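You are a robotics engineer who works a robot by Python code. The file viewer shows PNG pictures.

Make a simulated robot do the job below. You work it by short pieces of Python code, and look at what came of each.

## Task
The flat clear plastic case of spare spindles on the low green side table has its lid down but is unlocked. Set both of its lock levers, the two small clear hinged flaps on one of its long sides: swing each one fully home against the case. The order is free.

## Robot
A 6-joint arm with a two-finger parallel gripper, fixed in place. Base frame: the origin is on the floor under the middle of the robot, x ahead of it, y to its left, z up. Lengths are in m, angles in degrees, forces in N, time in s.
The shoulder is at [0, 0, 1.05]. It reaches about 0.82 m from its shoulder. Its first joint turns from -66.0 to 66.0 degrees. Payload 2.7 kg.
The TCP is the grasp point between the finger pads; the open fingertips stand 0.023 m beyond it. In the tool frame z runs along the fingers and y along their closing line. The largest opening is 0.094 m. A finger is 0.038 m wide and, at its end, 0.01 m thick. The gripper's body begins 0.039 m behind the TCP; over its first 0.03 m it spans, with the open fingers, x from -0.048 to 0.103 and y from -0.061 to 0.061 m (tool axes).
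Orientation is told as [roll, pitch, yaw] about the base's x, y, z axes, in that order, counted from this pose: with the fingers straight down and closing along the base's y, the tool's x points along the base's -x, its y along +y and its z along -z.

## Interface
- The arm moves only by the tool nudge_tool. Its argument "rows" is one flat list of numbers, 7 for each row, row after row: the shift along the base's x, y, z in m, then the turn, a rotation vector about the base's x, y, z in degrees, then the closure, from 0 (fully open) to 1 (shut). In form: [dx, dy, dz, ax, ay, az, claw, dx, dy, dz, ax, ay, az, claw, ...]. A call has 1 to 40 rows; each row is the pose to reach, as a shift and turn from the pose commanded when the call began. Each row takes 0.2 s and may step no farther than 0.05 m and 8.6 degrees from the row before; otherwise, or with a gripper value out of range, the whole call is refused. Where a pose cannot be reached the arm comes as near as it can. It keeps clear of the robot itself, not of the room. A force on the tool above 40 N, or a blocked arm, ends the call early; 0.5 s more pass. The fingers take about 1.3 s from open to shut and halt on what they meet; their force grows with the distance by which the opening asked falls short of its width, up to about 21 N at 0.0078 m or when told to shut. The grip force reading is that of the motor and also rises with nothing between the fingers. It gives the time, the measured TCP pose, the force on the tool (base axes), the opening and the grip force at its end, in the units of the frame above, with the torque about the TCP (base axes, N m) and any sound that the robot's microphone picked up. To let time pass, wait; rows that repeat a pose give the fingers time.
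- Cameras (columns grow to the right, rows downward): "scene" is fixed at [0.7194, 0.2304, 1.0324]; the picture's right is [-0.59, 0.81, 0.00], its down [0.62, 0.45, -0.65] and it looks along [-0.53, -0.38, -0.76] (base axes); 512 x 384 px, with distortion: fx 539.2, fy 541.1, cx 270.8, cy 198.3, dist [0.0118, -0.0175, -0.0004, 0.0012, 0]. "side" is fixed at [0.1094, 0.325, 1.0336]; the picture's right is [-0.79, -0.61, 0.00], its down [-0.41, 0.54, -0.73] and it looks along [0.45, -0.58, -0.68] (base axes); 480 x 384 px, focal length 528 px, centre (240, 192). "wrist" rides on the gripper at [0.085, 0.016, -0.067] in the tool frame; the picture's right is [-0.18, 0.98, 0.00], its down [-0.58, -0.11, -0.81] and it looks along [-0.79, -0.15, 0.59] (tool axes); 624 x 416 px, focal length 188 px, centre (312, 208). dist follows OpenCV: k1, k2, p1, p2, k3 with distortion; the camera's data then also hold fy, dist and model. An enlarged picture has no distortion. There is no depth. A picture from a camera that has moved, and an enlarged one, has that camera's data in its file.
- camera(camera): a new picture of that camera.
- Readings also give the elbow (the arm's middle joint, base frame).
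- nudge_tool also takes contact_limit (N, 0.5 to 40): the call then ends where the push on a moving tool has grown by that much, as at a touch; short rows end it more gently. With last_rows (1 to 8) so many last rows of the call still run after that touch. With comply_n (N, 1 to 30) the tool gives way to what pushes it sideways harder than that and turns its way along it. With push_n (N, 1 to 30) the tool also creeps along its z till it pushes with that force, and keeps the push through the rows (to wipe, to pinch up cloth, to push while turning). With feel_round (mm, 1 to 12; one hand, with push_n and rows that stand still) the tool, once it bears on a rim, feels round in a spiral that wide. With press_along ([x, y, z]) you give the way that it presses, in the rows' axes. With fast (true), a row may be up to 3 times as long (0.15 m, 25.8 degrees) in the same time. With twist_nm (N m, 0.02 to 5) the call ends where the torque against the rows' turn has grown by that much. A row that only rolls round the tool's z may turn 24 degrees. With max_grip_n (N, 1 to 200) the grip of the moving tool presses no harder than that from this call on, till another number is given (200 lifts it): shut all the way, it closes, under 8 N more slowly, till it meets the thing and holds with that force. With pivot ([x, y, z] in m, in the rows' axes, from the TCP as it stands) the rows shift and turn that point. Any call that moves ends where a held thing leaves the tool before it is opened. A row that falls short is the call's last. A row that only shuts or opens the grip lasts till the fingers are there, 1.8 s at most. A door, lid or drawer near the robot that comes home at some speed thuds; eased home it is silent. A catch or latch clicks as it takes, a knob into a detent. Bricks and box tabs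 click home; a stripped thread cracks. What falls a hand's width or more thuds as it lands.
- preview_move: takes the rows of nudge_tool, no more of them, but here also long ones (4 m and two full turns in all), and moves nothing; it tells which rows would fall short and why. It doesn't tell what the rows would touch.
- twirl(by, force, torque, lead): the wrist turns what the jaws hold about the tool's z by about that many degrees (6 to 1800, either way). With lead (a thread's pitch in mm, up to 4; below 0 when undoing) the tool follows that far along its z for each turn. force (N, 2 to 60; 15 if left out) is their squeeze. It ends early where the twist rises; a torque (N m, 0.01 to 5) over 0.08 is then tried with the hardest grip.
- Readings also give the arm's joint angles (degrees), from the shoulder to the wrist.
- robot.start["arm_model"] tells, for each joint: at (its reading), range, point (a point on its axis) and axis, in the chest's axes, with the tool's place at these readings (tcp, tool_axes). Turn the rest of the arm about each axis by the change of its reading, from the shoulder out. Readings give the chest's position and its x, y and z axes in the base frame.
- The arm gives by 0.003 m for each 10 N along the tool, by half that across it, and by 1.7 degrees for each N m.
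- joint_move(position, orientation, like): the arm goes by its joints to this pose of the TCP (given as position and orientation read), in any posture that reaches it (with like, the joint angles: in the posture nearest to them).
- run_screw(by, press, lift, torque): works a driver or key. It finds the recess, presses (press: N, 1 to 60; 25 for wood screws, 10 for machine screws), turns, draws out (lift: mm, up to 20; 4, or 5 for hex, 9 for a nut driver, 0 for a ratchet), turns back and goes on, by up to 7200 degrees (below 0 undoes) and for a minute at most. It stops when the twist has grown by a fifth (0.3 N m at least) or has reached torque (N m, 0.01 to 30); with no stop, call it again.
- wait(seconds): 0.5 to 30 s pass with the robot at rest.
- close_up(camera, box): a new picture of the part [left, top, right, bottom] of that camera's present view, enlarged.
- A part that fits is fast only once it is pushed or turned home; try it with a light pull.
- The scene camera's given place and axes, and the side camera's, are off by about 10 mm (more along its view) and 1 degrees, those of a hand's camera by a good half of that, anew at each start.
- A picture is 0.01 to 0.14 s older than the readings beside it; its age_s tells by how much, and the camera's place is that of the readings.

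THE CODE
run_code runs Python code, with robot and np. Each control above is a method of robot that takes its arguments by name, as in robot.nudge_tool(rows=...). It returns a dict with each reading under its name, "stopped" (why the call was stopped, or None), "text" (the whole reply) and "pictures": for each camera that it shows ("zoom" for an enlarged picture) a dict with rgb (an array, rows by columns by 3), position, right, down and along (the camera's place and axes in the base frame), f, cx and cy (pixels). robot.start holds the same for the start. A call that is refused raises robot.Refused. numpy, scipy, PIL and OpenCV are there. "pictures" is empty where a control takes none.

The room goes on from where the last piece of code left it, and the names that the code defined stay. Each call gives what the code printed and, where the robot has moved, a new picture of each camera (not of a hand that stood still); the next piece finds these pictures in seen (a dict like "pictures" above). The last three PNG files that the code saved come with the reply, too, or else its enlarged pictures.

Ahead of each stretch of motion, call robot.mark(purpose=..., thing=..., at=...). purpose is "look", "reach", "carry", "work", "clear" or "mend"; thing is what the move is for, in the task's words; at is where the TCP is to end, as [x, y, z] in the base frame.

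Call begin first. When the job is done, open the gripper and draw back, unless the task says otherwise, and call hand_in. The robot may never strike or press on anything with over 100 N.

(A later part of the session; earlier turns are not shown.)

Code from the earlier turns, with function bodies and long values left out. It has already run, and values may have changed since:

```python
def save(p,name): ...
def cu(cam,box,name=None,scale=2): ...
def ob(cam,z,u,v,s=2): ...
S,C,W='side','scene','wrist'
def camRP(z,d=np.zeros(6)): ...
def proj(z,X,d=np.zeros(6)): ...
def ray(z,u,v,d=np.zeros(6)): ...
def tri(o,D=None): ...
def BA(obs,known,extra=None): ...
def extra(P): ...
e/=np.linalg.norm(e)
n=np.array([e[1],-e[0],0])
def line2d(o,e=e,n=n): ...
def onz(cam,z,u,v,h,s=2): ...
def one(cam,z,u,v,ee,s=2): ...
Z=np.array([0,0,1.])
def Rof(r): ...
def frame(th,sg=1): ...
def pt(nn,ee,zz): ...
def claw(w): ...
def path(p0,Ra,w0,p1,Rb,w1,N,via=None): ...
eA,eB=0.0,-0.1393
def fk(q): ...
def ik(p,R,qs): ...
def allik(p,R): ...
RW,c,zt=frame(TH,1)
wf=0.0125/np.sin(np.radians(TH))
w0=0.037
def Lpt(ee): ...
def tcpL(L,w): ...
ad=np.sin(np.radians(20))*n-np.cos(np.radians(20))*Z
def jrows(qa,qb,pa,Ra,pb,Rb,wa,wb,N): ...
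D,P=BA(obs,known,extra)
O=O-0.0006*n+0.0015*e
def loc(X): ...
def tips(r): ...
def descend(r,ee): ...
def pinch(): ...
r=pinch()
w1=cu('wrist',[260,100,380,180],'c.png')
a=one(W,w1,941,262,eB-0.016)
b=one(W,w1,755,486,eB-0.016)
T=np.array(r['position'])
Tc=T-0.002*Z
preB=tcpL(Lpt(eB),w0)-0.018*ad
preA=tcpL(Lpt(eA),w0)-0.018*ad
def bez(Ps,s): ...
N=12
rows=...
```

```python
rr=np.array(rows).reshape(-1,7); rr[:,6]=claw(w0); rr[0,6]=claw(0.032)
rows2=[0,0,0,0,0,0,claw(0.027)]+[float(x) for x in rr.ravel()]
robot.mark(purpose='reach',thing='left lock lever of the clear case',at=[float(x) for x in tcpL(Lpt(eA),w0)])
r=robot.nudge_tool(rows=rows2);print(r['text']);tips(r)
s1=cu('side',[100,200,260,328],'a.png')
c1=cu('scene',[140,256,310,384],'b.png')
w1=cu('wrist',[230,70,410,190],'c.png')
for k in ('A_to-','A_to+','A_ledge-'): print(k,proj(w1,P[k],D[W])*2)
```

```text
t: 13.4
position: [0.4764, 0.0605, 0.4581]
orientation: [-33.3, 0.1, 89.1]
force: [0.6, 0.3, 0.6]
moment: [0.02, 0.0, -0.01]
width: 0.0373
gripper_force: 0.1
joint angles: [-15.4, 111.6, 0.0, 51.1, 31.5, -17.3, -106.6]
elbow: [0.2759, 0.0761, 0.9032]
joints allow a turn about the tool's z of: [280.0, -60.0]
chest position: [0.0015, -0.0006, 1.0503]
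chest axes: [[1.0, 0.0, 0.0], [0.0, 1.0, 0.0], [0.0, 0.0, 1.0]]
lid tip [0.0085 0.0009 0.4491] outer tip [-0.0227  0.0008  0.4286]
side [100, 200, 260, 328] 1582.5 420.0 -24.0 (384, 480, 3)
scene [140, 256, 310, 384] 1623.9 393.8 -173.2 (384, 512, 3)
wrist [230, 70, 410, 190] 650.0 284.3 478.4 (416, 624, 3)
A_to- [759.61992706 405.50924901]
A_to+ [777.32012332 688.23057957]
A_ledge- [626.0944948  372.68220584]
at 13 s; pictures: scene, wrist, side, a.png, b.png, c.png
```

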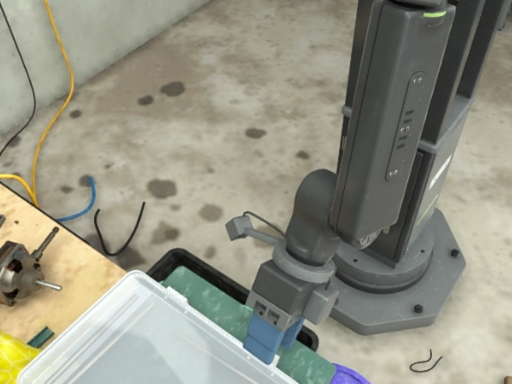

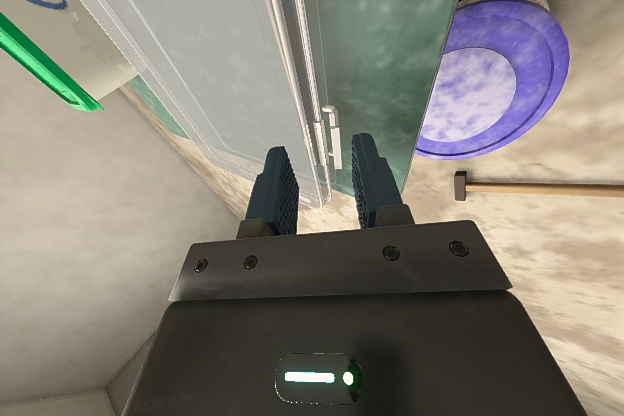

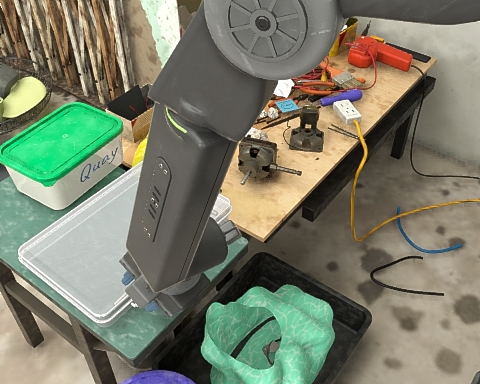

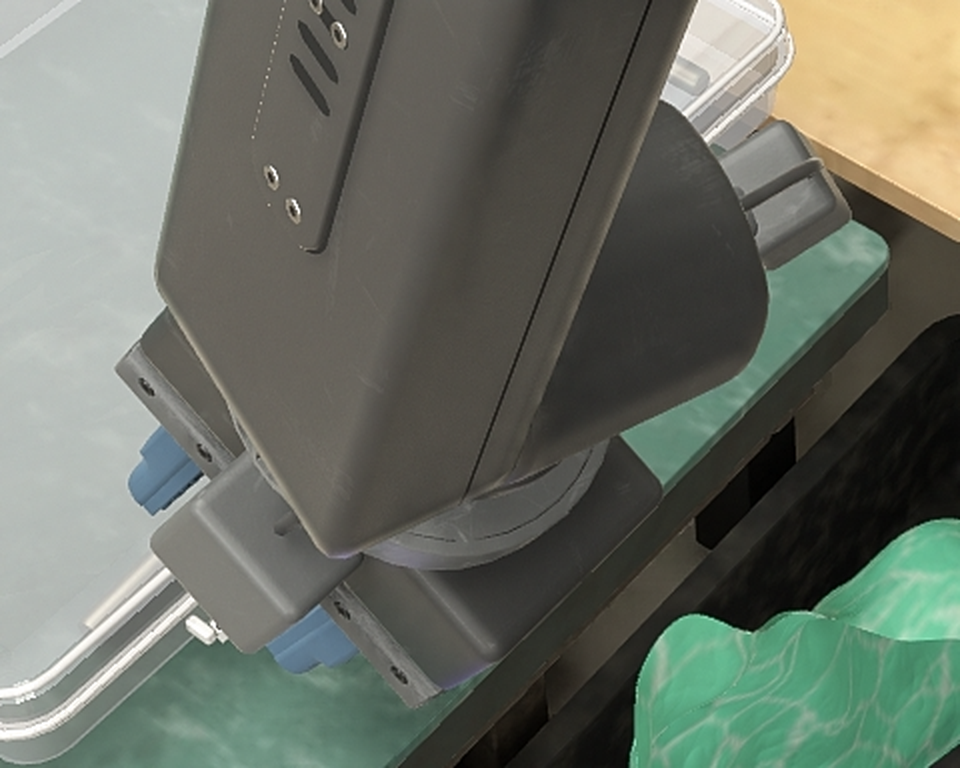

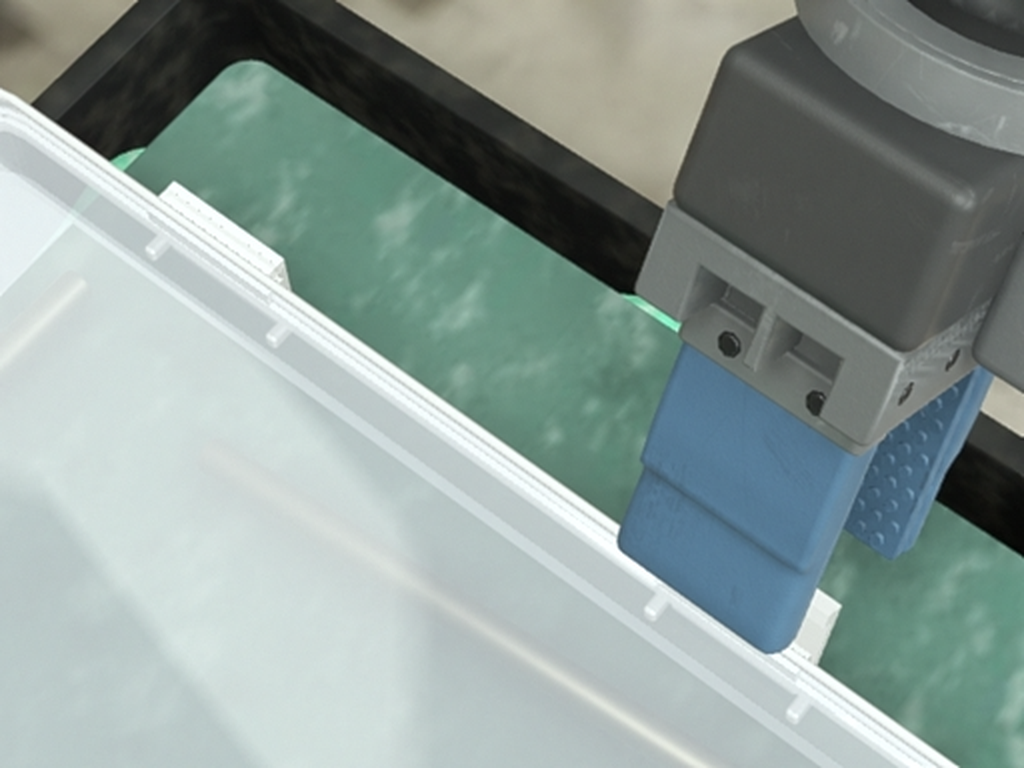

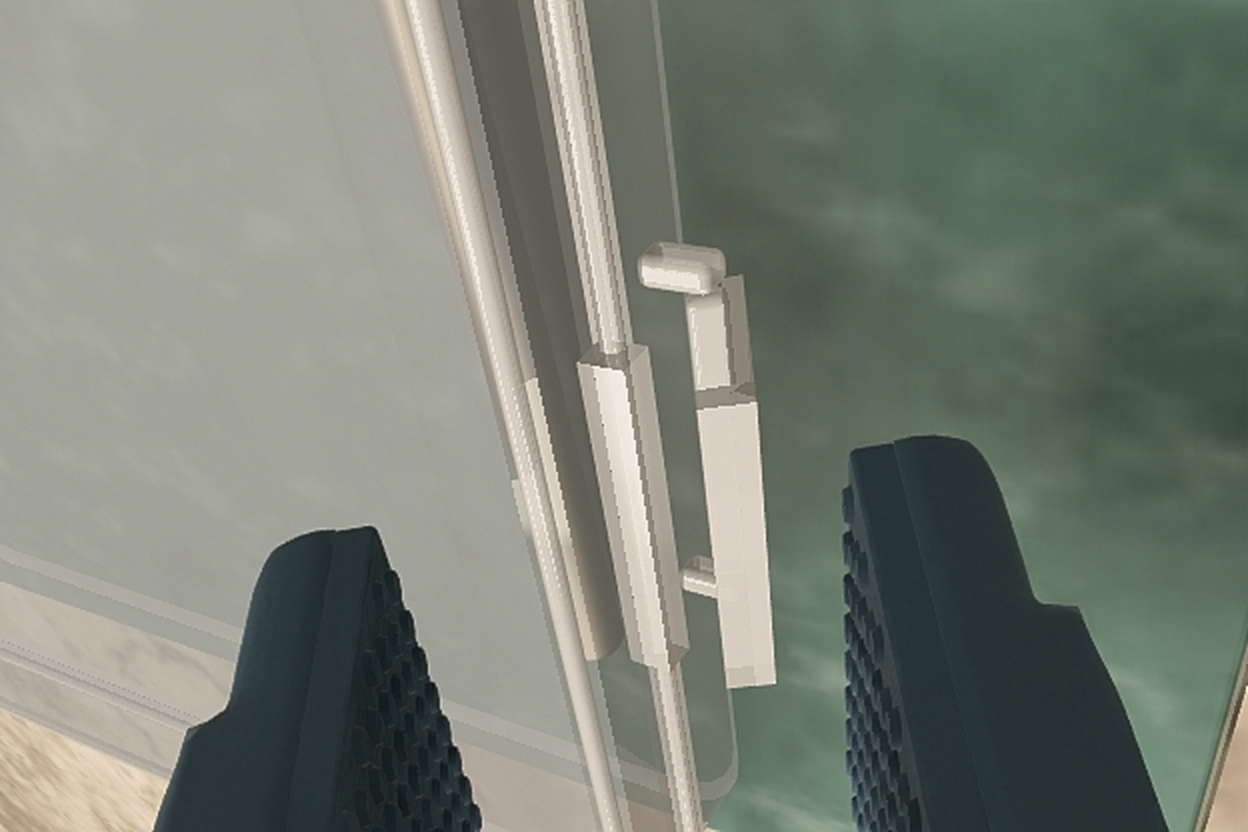

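```python
r=descend(r,eA);print(r['text']);tips(r)
Lz=loc(np.array(r['position'])+Rof(r)@[0,-r['width']/2,.023])
if r['stopped'] and abs(Lz[2]-0.433)<0.002 and abs(Lz[0]-0.0165)<0.0025:
    robot.mark(purpose='work',thing='left lock lever of the clear case',at=[float(x) for x in tcpL(Lpt(eA),wf)])
    r=pinch();print(r['text']);tips(r)
s1=cu('side',[100,250,200,330],'a.png')
c1=cu('scene',[210,300,322,384],'b.png')
w1=cu('wrist',[260,100,380,180],'c.png')
```

```text
t: 15.5
position: [0.486, 0.0605, 0.442]
orientation: [-33.4, 0.2, 89.1]
force: [0.0, 0.6, 0.9]
moment: [0.01, -0.04, -0.02]
width: 0.0374
gripper_force: 0.8
joint angles: [-14.3, 116.3, 0.0, 40.8, 41.3, -12.7, -117.9]
elbow: [0.2648, 0.069, 0.8819]
joints allow a turn about the tool's z of: [290.0, -50.0]
chest position: [0.0015, -0.0006, 1.0503]
chest axes: [[1.0, 0.0, 0.0], [0.0, 1.0, 0.0], [0.0, 0.0, 1.0]]
stopped in row 8: the force on the tool changed by as much as was asked; the commanded pose now lies on the row's line, as far along as the tool got
lid tip [0.0181 0.0011 0.4331] outer tip [-0.0131  0.0009  0.4125]
t: 18.6
position: [0.4944, 0.0603, 0.4469]
orientation: [-33.3, -0.1, 88.9]
force: [-3.4, 1.7, 7.2]
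mean force: [-3.86, 1.14, 7.87]
moment: [0.0, 0.01, 0.01]
width: 0.0232
gripper_force: 7.5
joint angles: [-13.6, 116.1, 0.0, 39.0, 47.0, -10.9, -124.1]
elbow: [0.2683, 0.0617, 0.8834]
joints allow a turn about the tool's z of: [300.0, -50.0]
chest position: [0.0014, -0.0006, 1.0503]
chest axes: [[1.0, 0.0, 0.0001], [0.0, 1.0, 0.0], [-0.0001, 0.0, 1.0]]
heard: click
lid tip [0.0206 0.001  0.434 ] outer tip [0.0012 0.001  0.4213]
side [100, 250, 200, 330] 2532.1 672.0 -278.4 (384, 480, 3)
scene [210, 300, 322, 384] 2466.7 278.1 -462.9 (384, 512, 3)
wrist [260, 100, 380, 180] 975.0 270.4 561.6 (416, 624, 3)
at 19 s; pictures: scene, wrist, side, a.png, b.png, c.png
```

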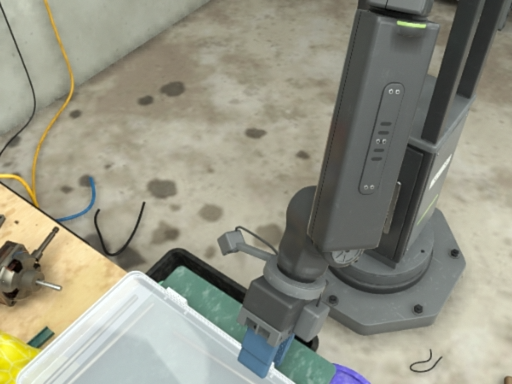

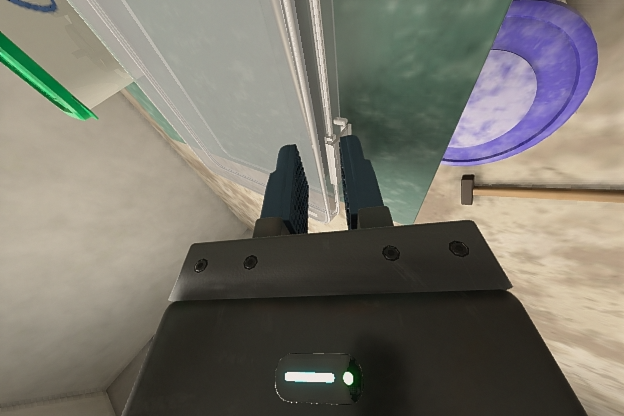

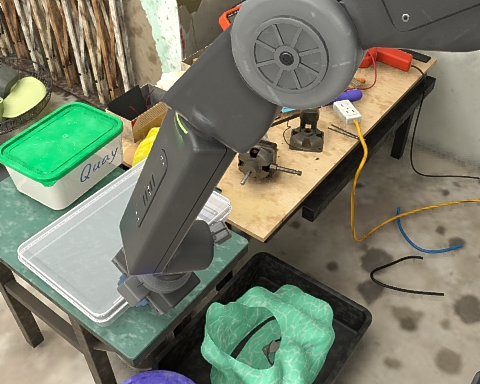

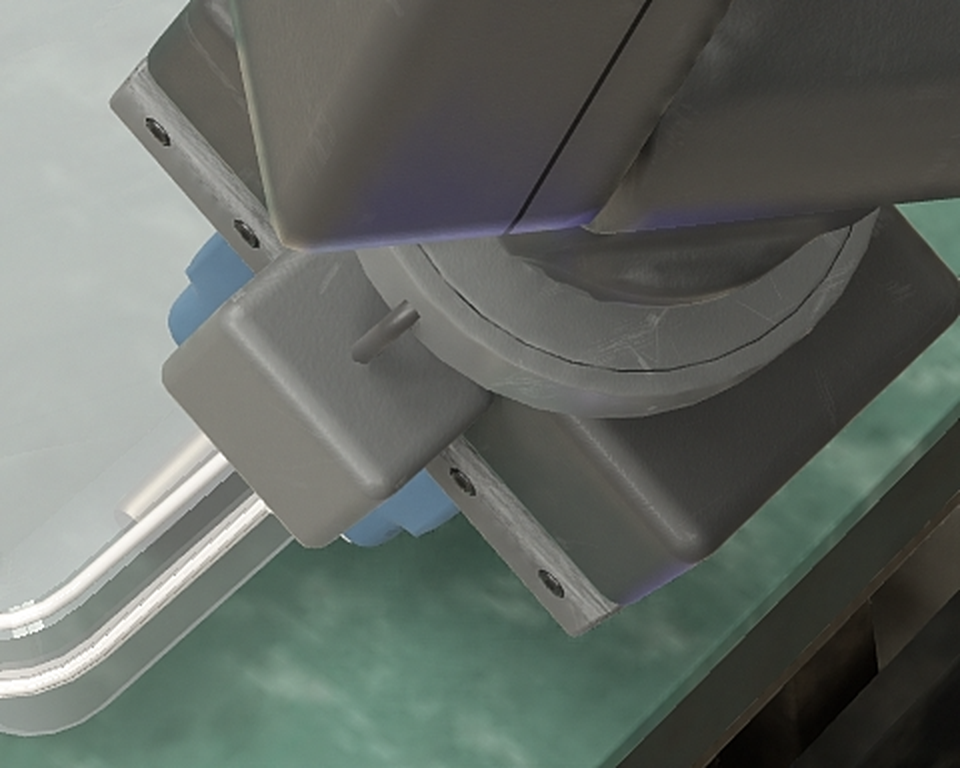

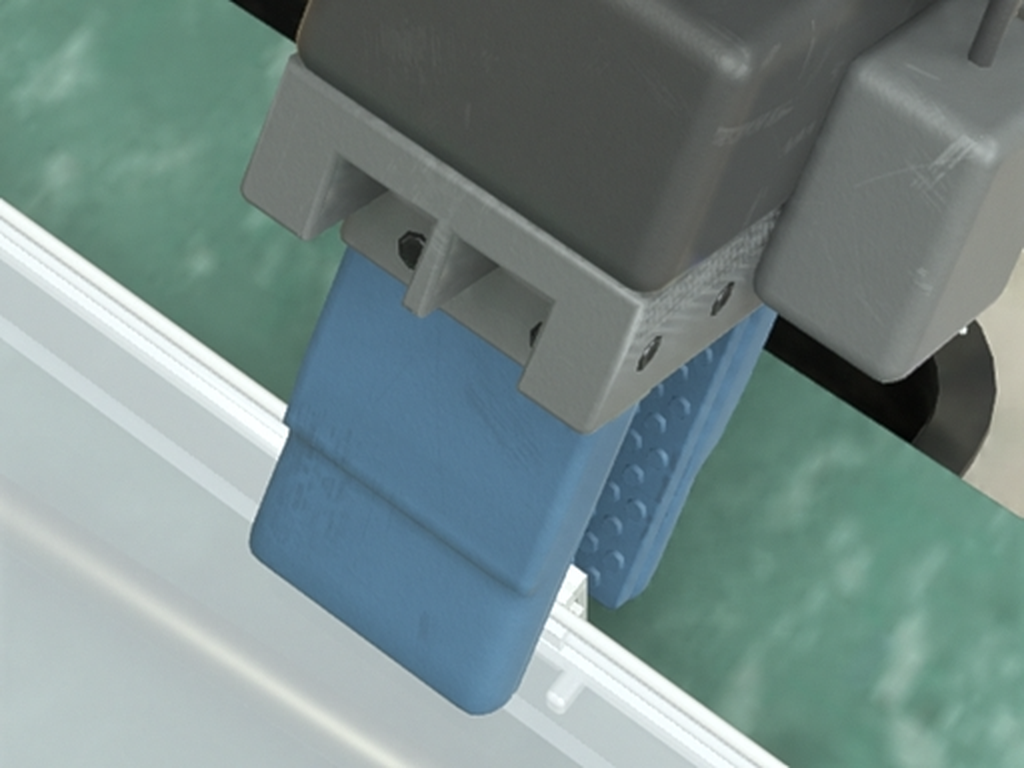

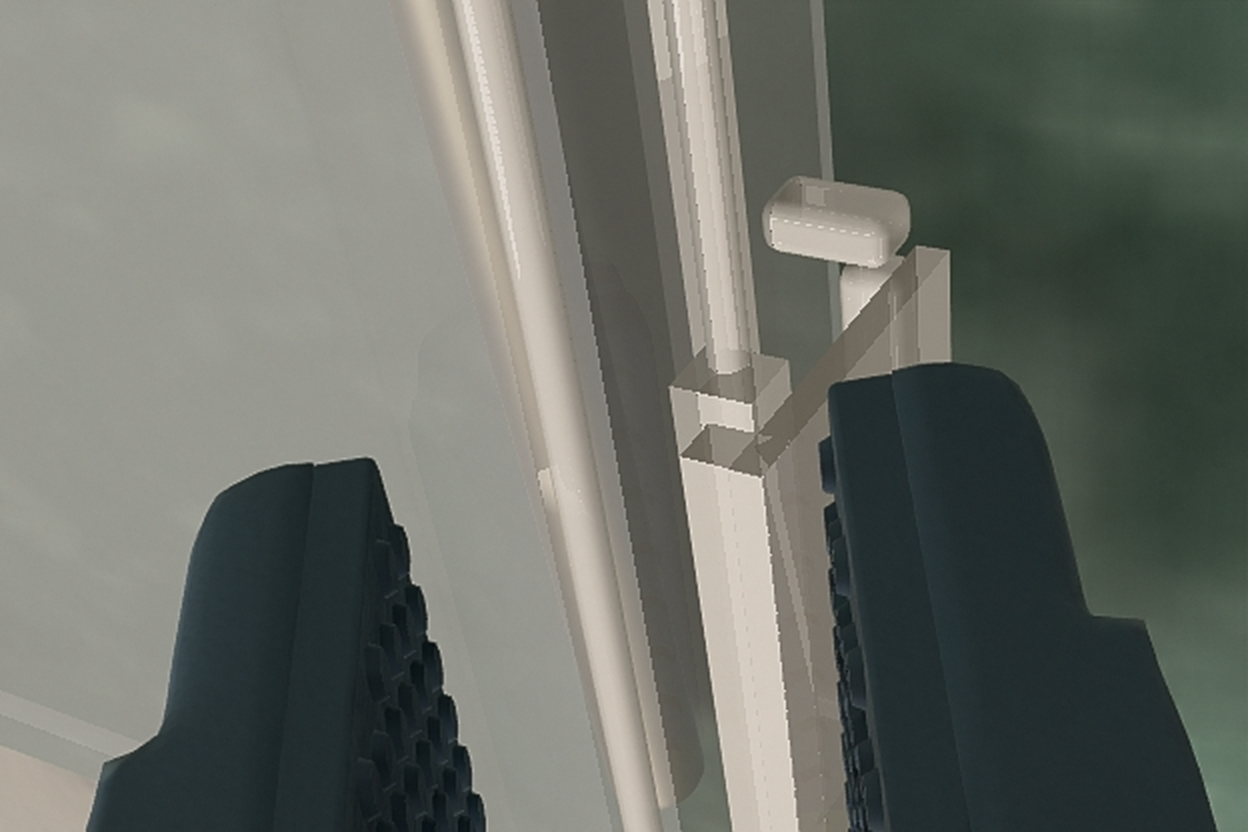

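```python
a=one(W,w1,950,251,eA-0.016);b=one(W,w1,763,477,eA-0.016);print(a,b,'lean out',np.degrees(np.arctan2(a[0]-b[0],b[1]-a[1])))
T=np.array(r['position']); d=-0.14*ad
rows=[0,0,0,0,0,0,claw(0.028)];N=9
for i in range(1,N+1):
    s=0.5-0.5*np.cos(np.pi*i/N); rows+=[float(x) for x in list(d*s)+[0,0,0,claw(min(.094,0.031+0.075*s))]]
pv=robot.preview_move(rows=rows)['text'];print(pv)
if 'every row' in pv:
    robot.mark(purpose='clear',thing='the clear case',at=[float(x) for x in T+d])
    r=robot.nudge_tool(rows=rows);print(r['text'])
cA2=cu('scene',[235,330,299,378],'a.png')
cB2=cu('scene',[150,272,214,320],'b.png')
w2=cu('wrist',[220,0,400,120],'c.png')
```

```text
[-0.0005  0.408 ] [-0.0004  0.429 ] lean out -0.27283498306809173
every row is in reach
t: 22.2
position: [0.4415, 0.0611, 0.5772]
orientation: [-33.0, -0.3, 88.9]
force: [-0.3, -0.2, -1.0]
moment: [0.0, 0.01, -0.02]
width: 0.0934
gripper_force: 0.2
joint angles: [-17.5, 86.7, 0.0, 89.7, 20.2, -29.8, -91.9]
elbow: [0.3068, 0.0964, 1.0421]
joints allow a turn about the tool's z of: [260.0, -80.0]
chest position: [0.0015, -0.0006, 1.0503]
chest axes: [[1.0, 0.0, 0.0], [0.0, 1.0, 0.0], [0.0, 0.0, 1.0]]
scene [235, 330, 299, 378] 4311.1 286.9 -1047.6 (384, 512, 3)
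scene [150, 272, 214, 320] 4311.1 966.1 -586.7 (384, 512, 3)
wrist [220, 0, 400, 120] 650.0 318.9 721.1 (416, 624, 3)
at 22 s; pictures: scene, wrist, side, a.png, b.png, c.png
```

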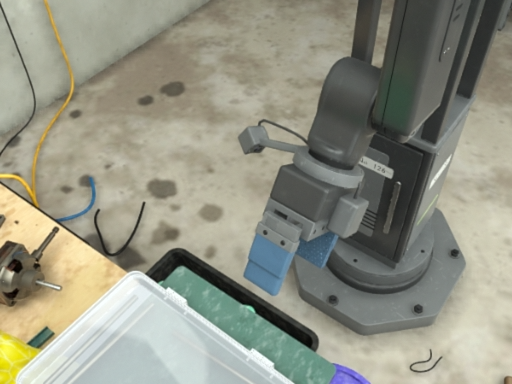

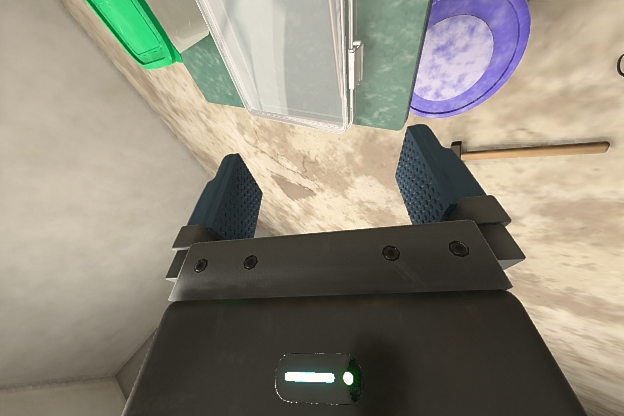

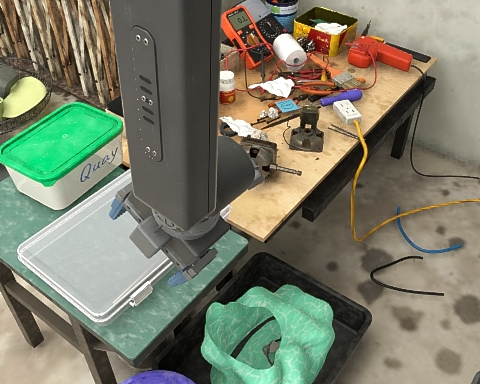

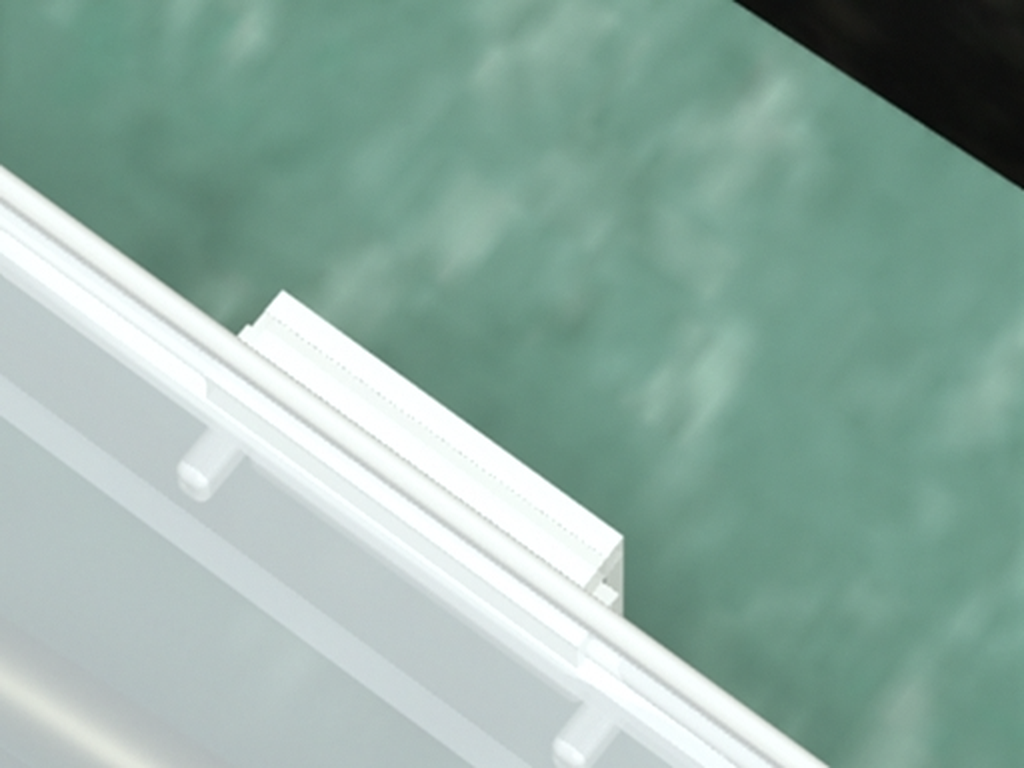

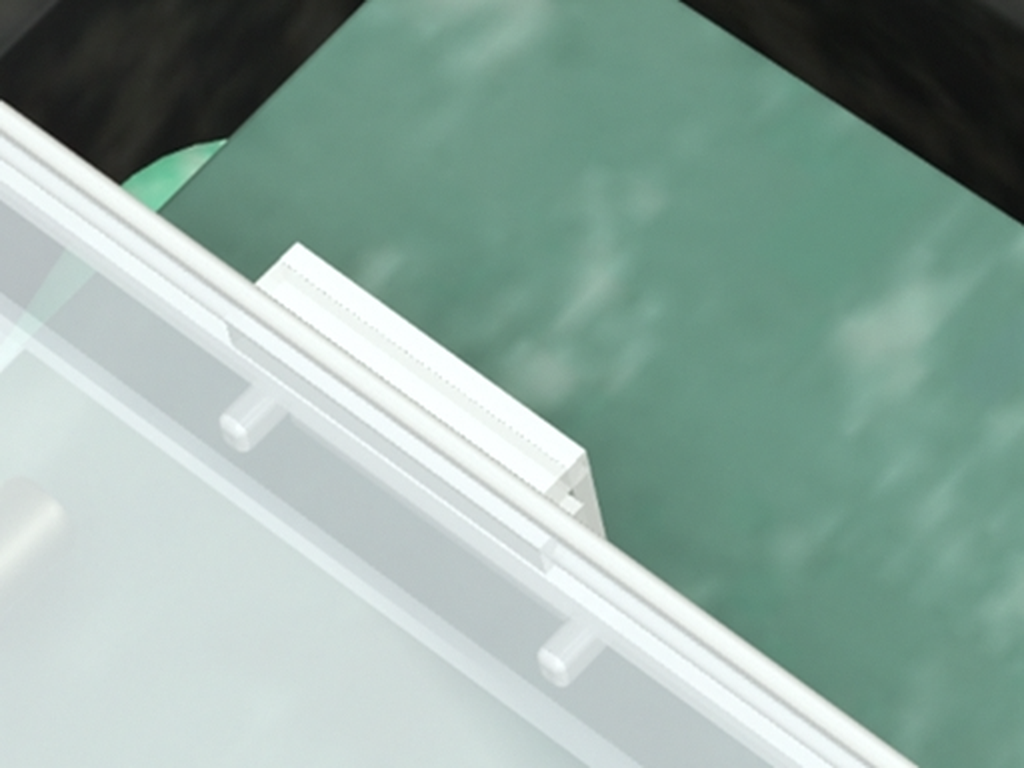

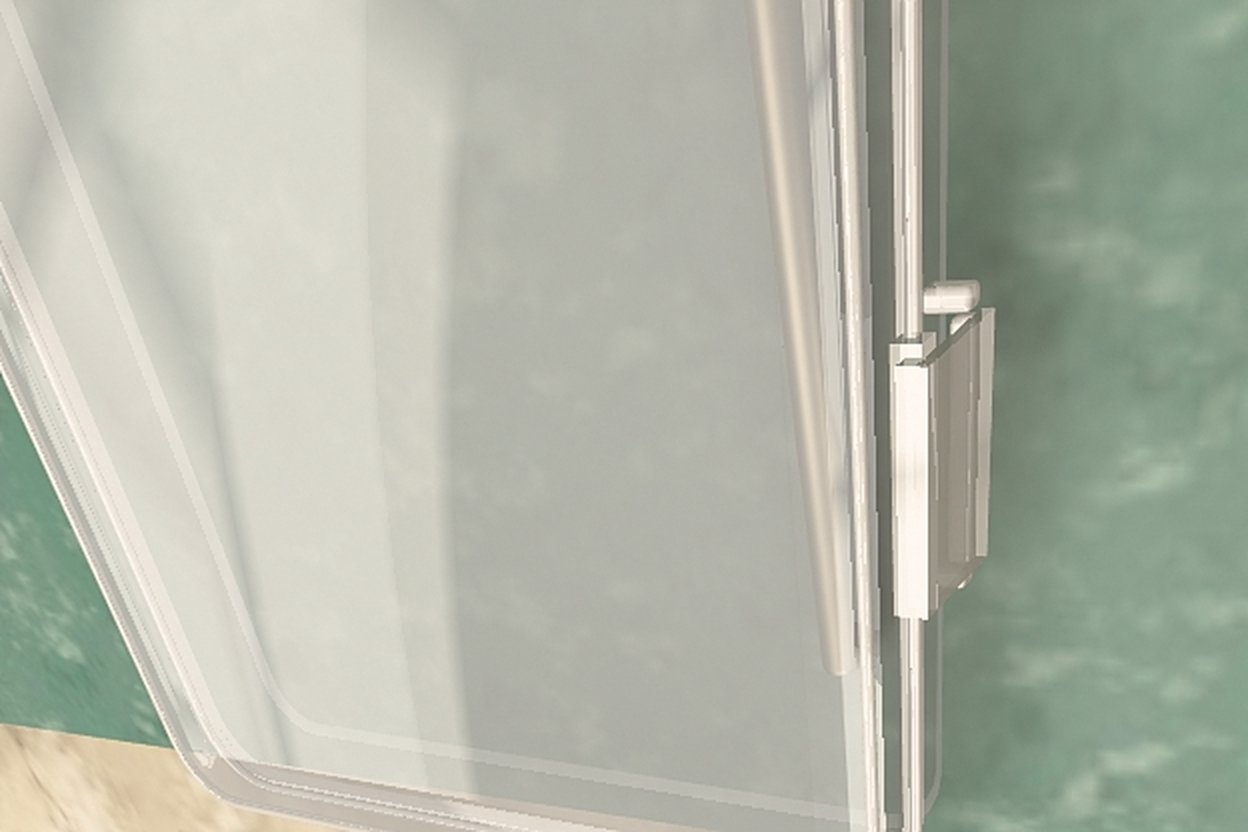

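```python
for nm,z,top,low,ee,lug,k in (('left',cA2,(623,538),(624,614),eA,(572,750),'A_lug+'),('right',cB2,(585,451),(606,539),eB,(555,665),'B_lug+')):
    a=one(C,z,*low,ee+0.016);b=one(C,z,*top,ee+0.016)
    print(nm,a,b,'lean',round(np.degrees(np.arctan2(a[0]-b[0],b[1]-a[1])),1),'shift',np.round(onz(C,z,*lug,P[k][2])-P[k],4))
s=cu('side',[115,272,175,320],'a.png')
```

```text
left [-0.001   0.4095] [-0.0007  0.4233] lean -1.2 shift [0.0031 0.0003 0.    ]
right [-0.0005  0.4122] [-0.0003  0.4262] lean -0.8 shift [0.0025 0.0005 0.    ]
side [115, 272, 175, 320] 4220.1 1000.0 -640.0 (384, 480, 3)
at 22 s; pictures: a.png
```

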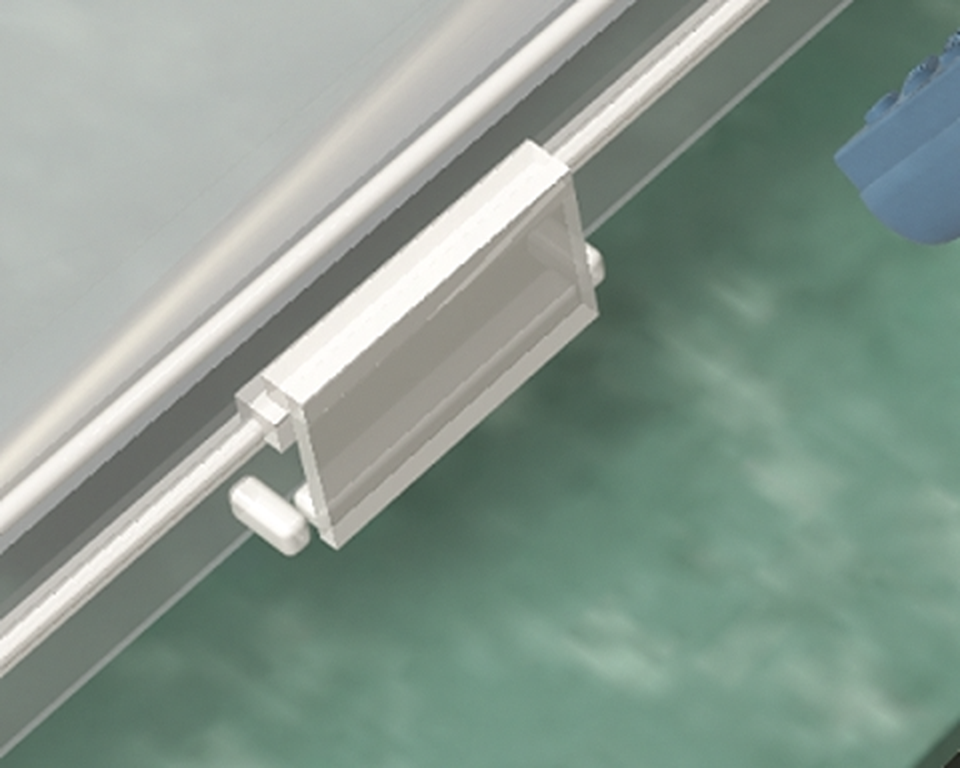

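Request:
hand_in()

```text
Handed in.
```

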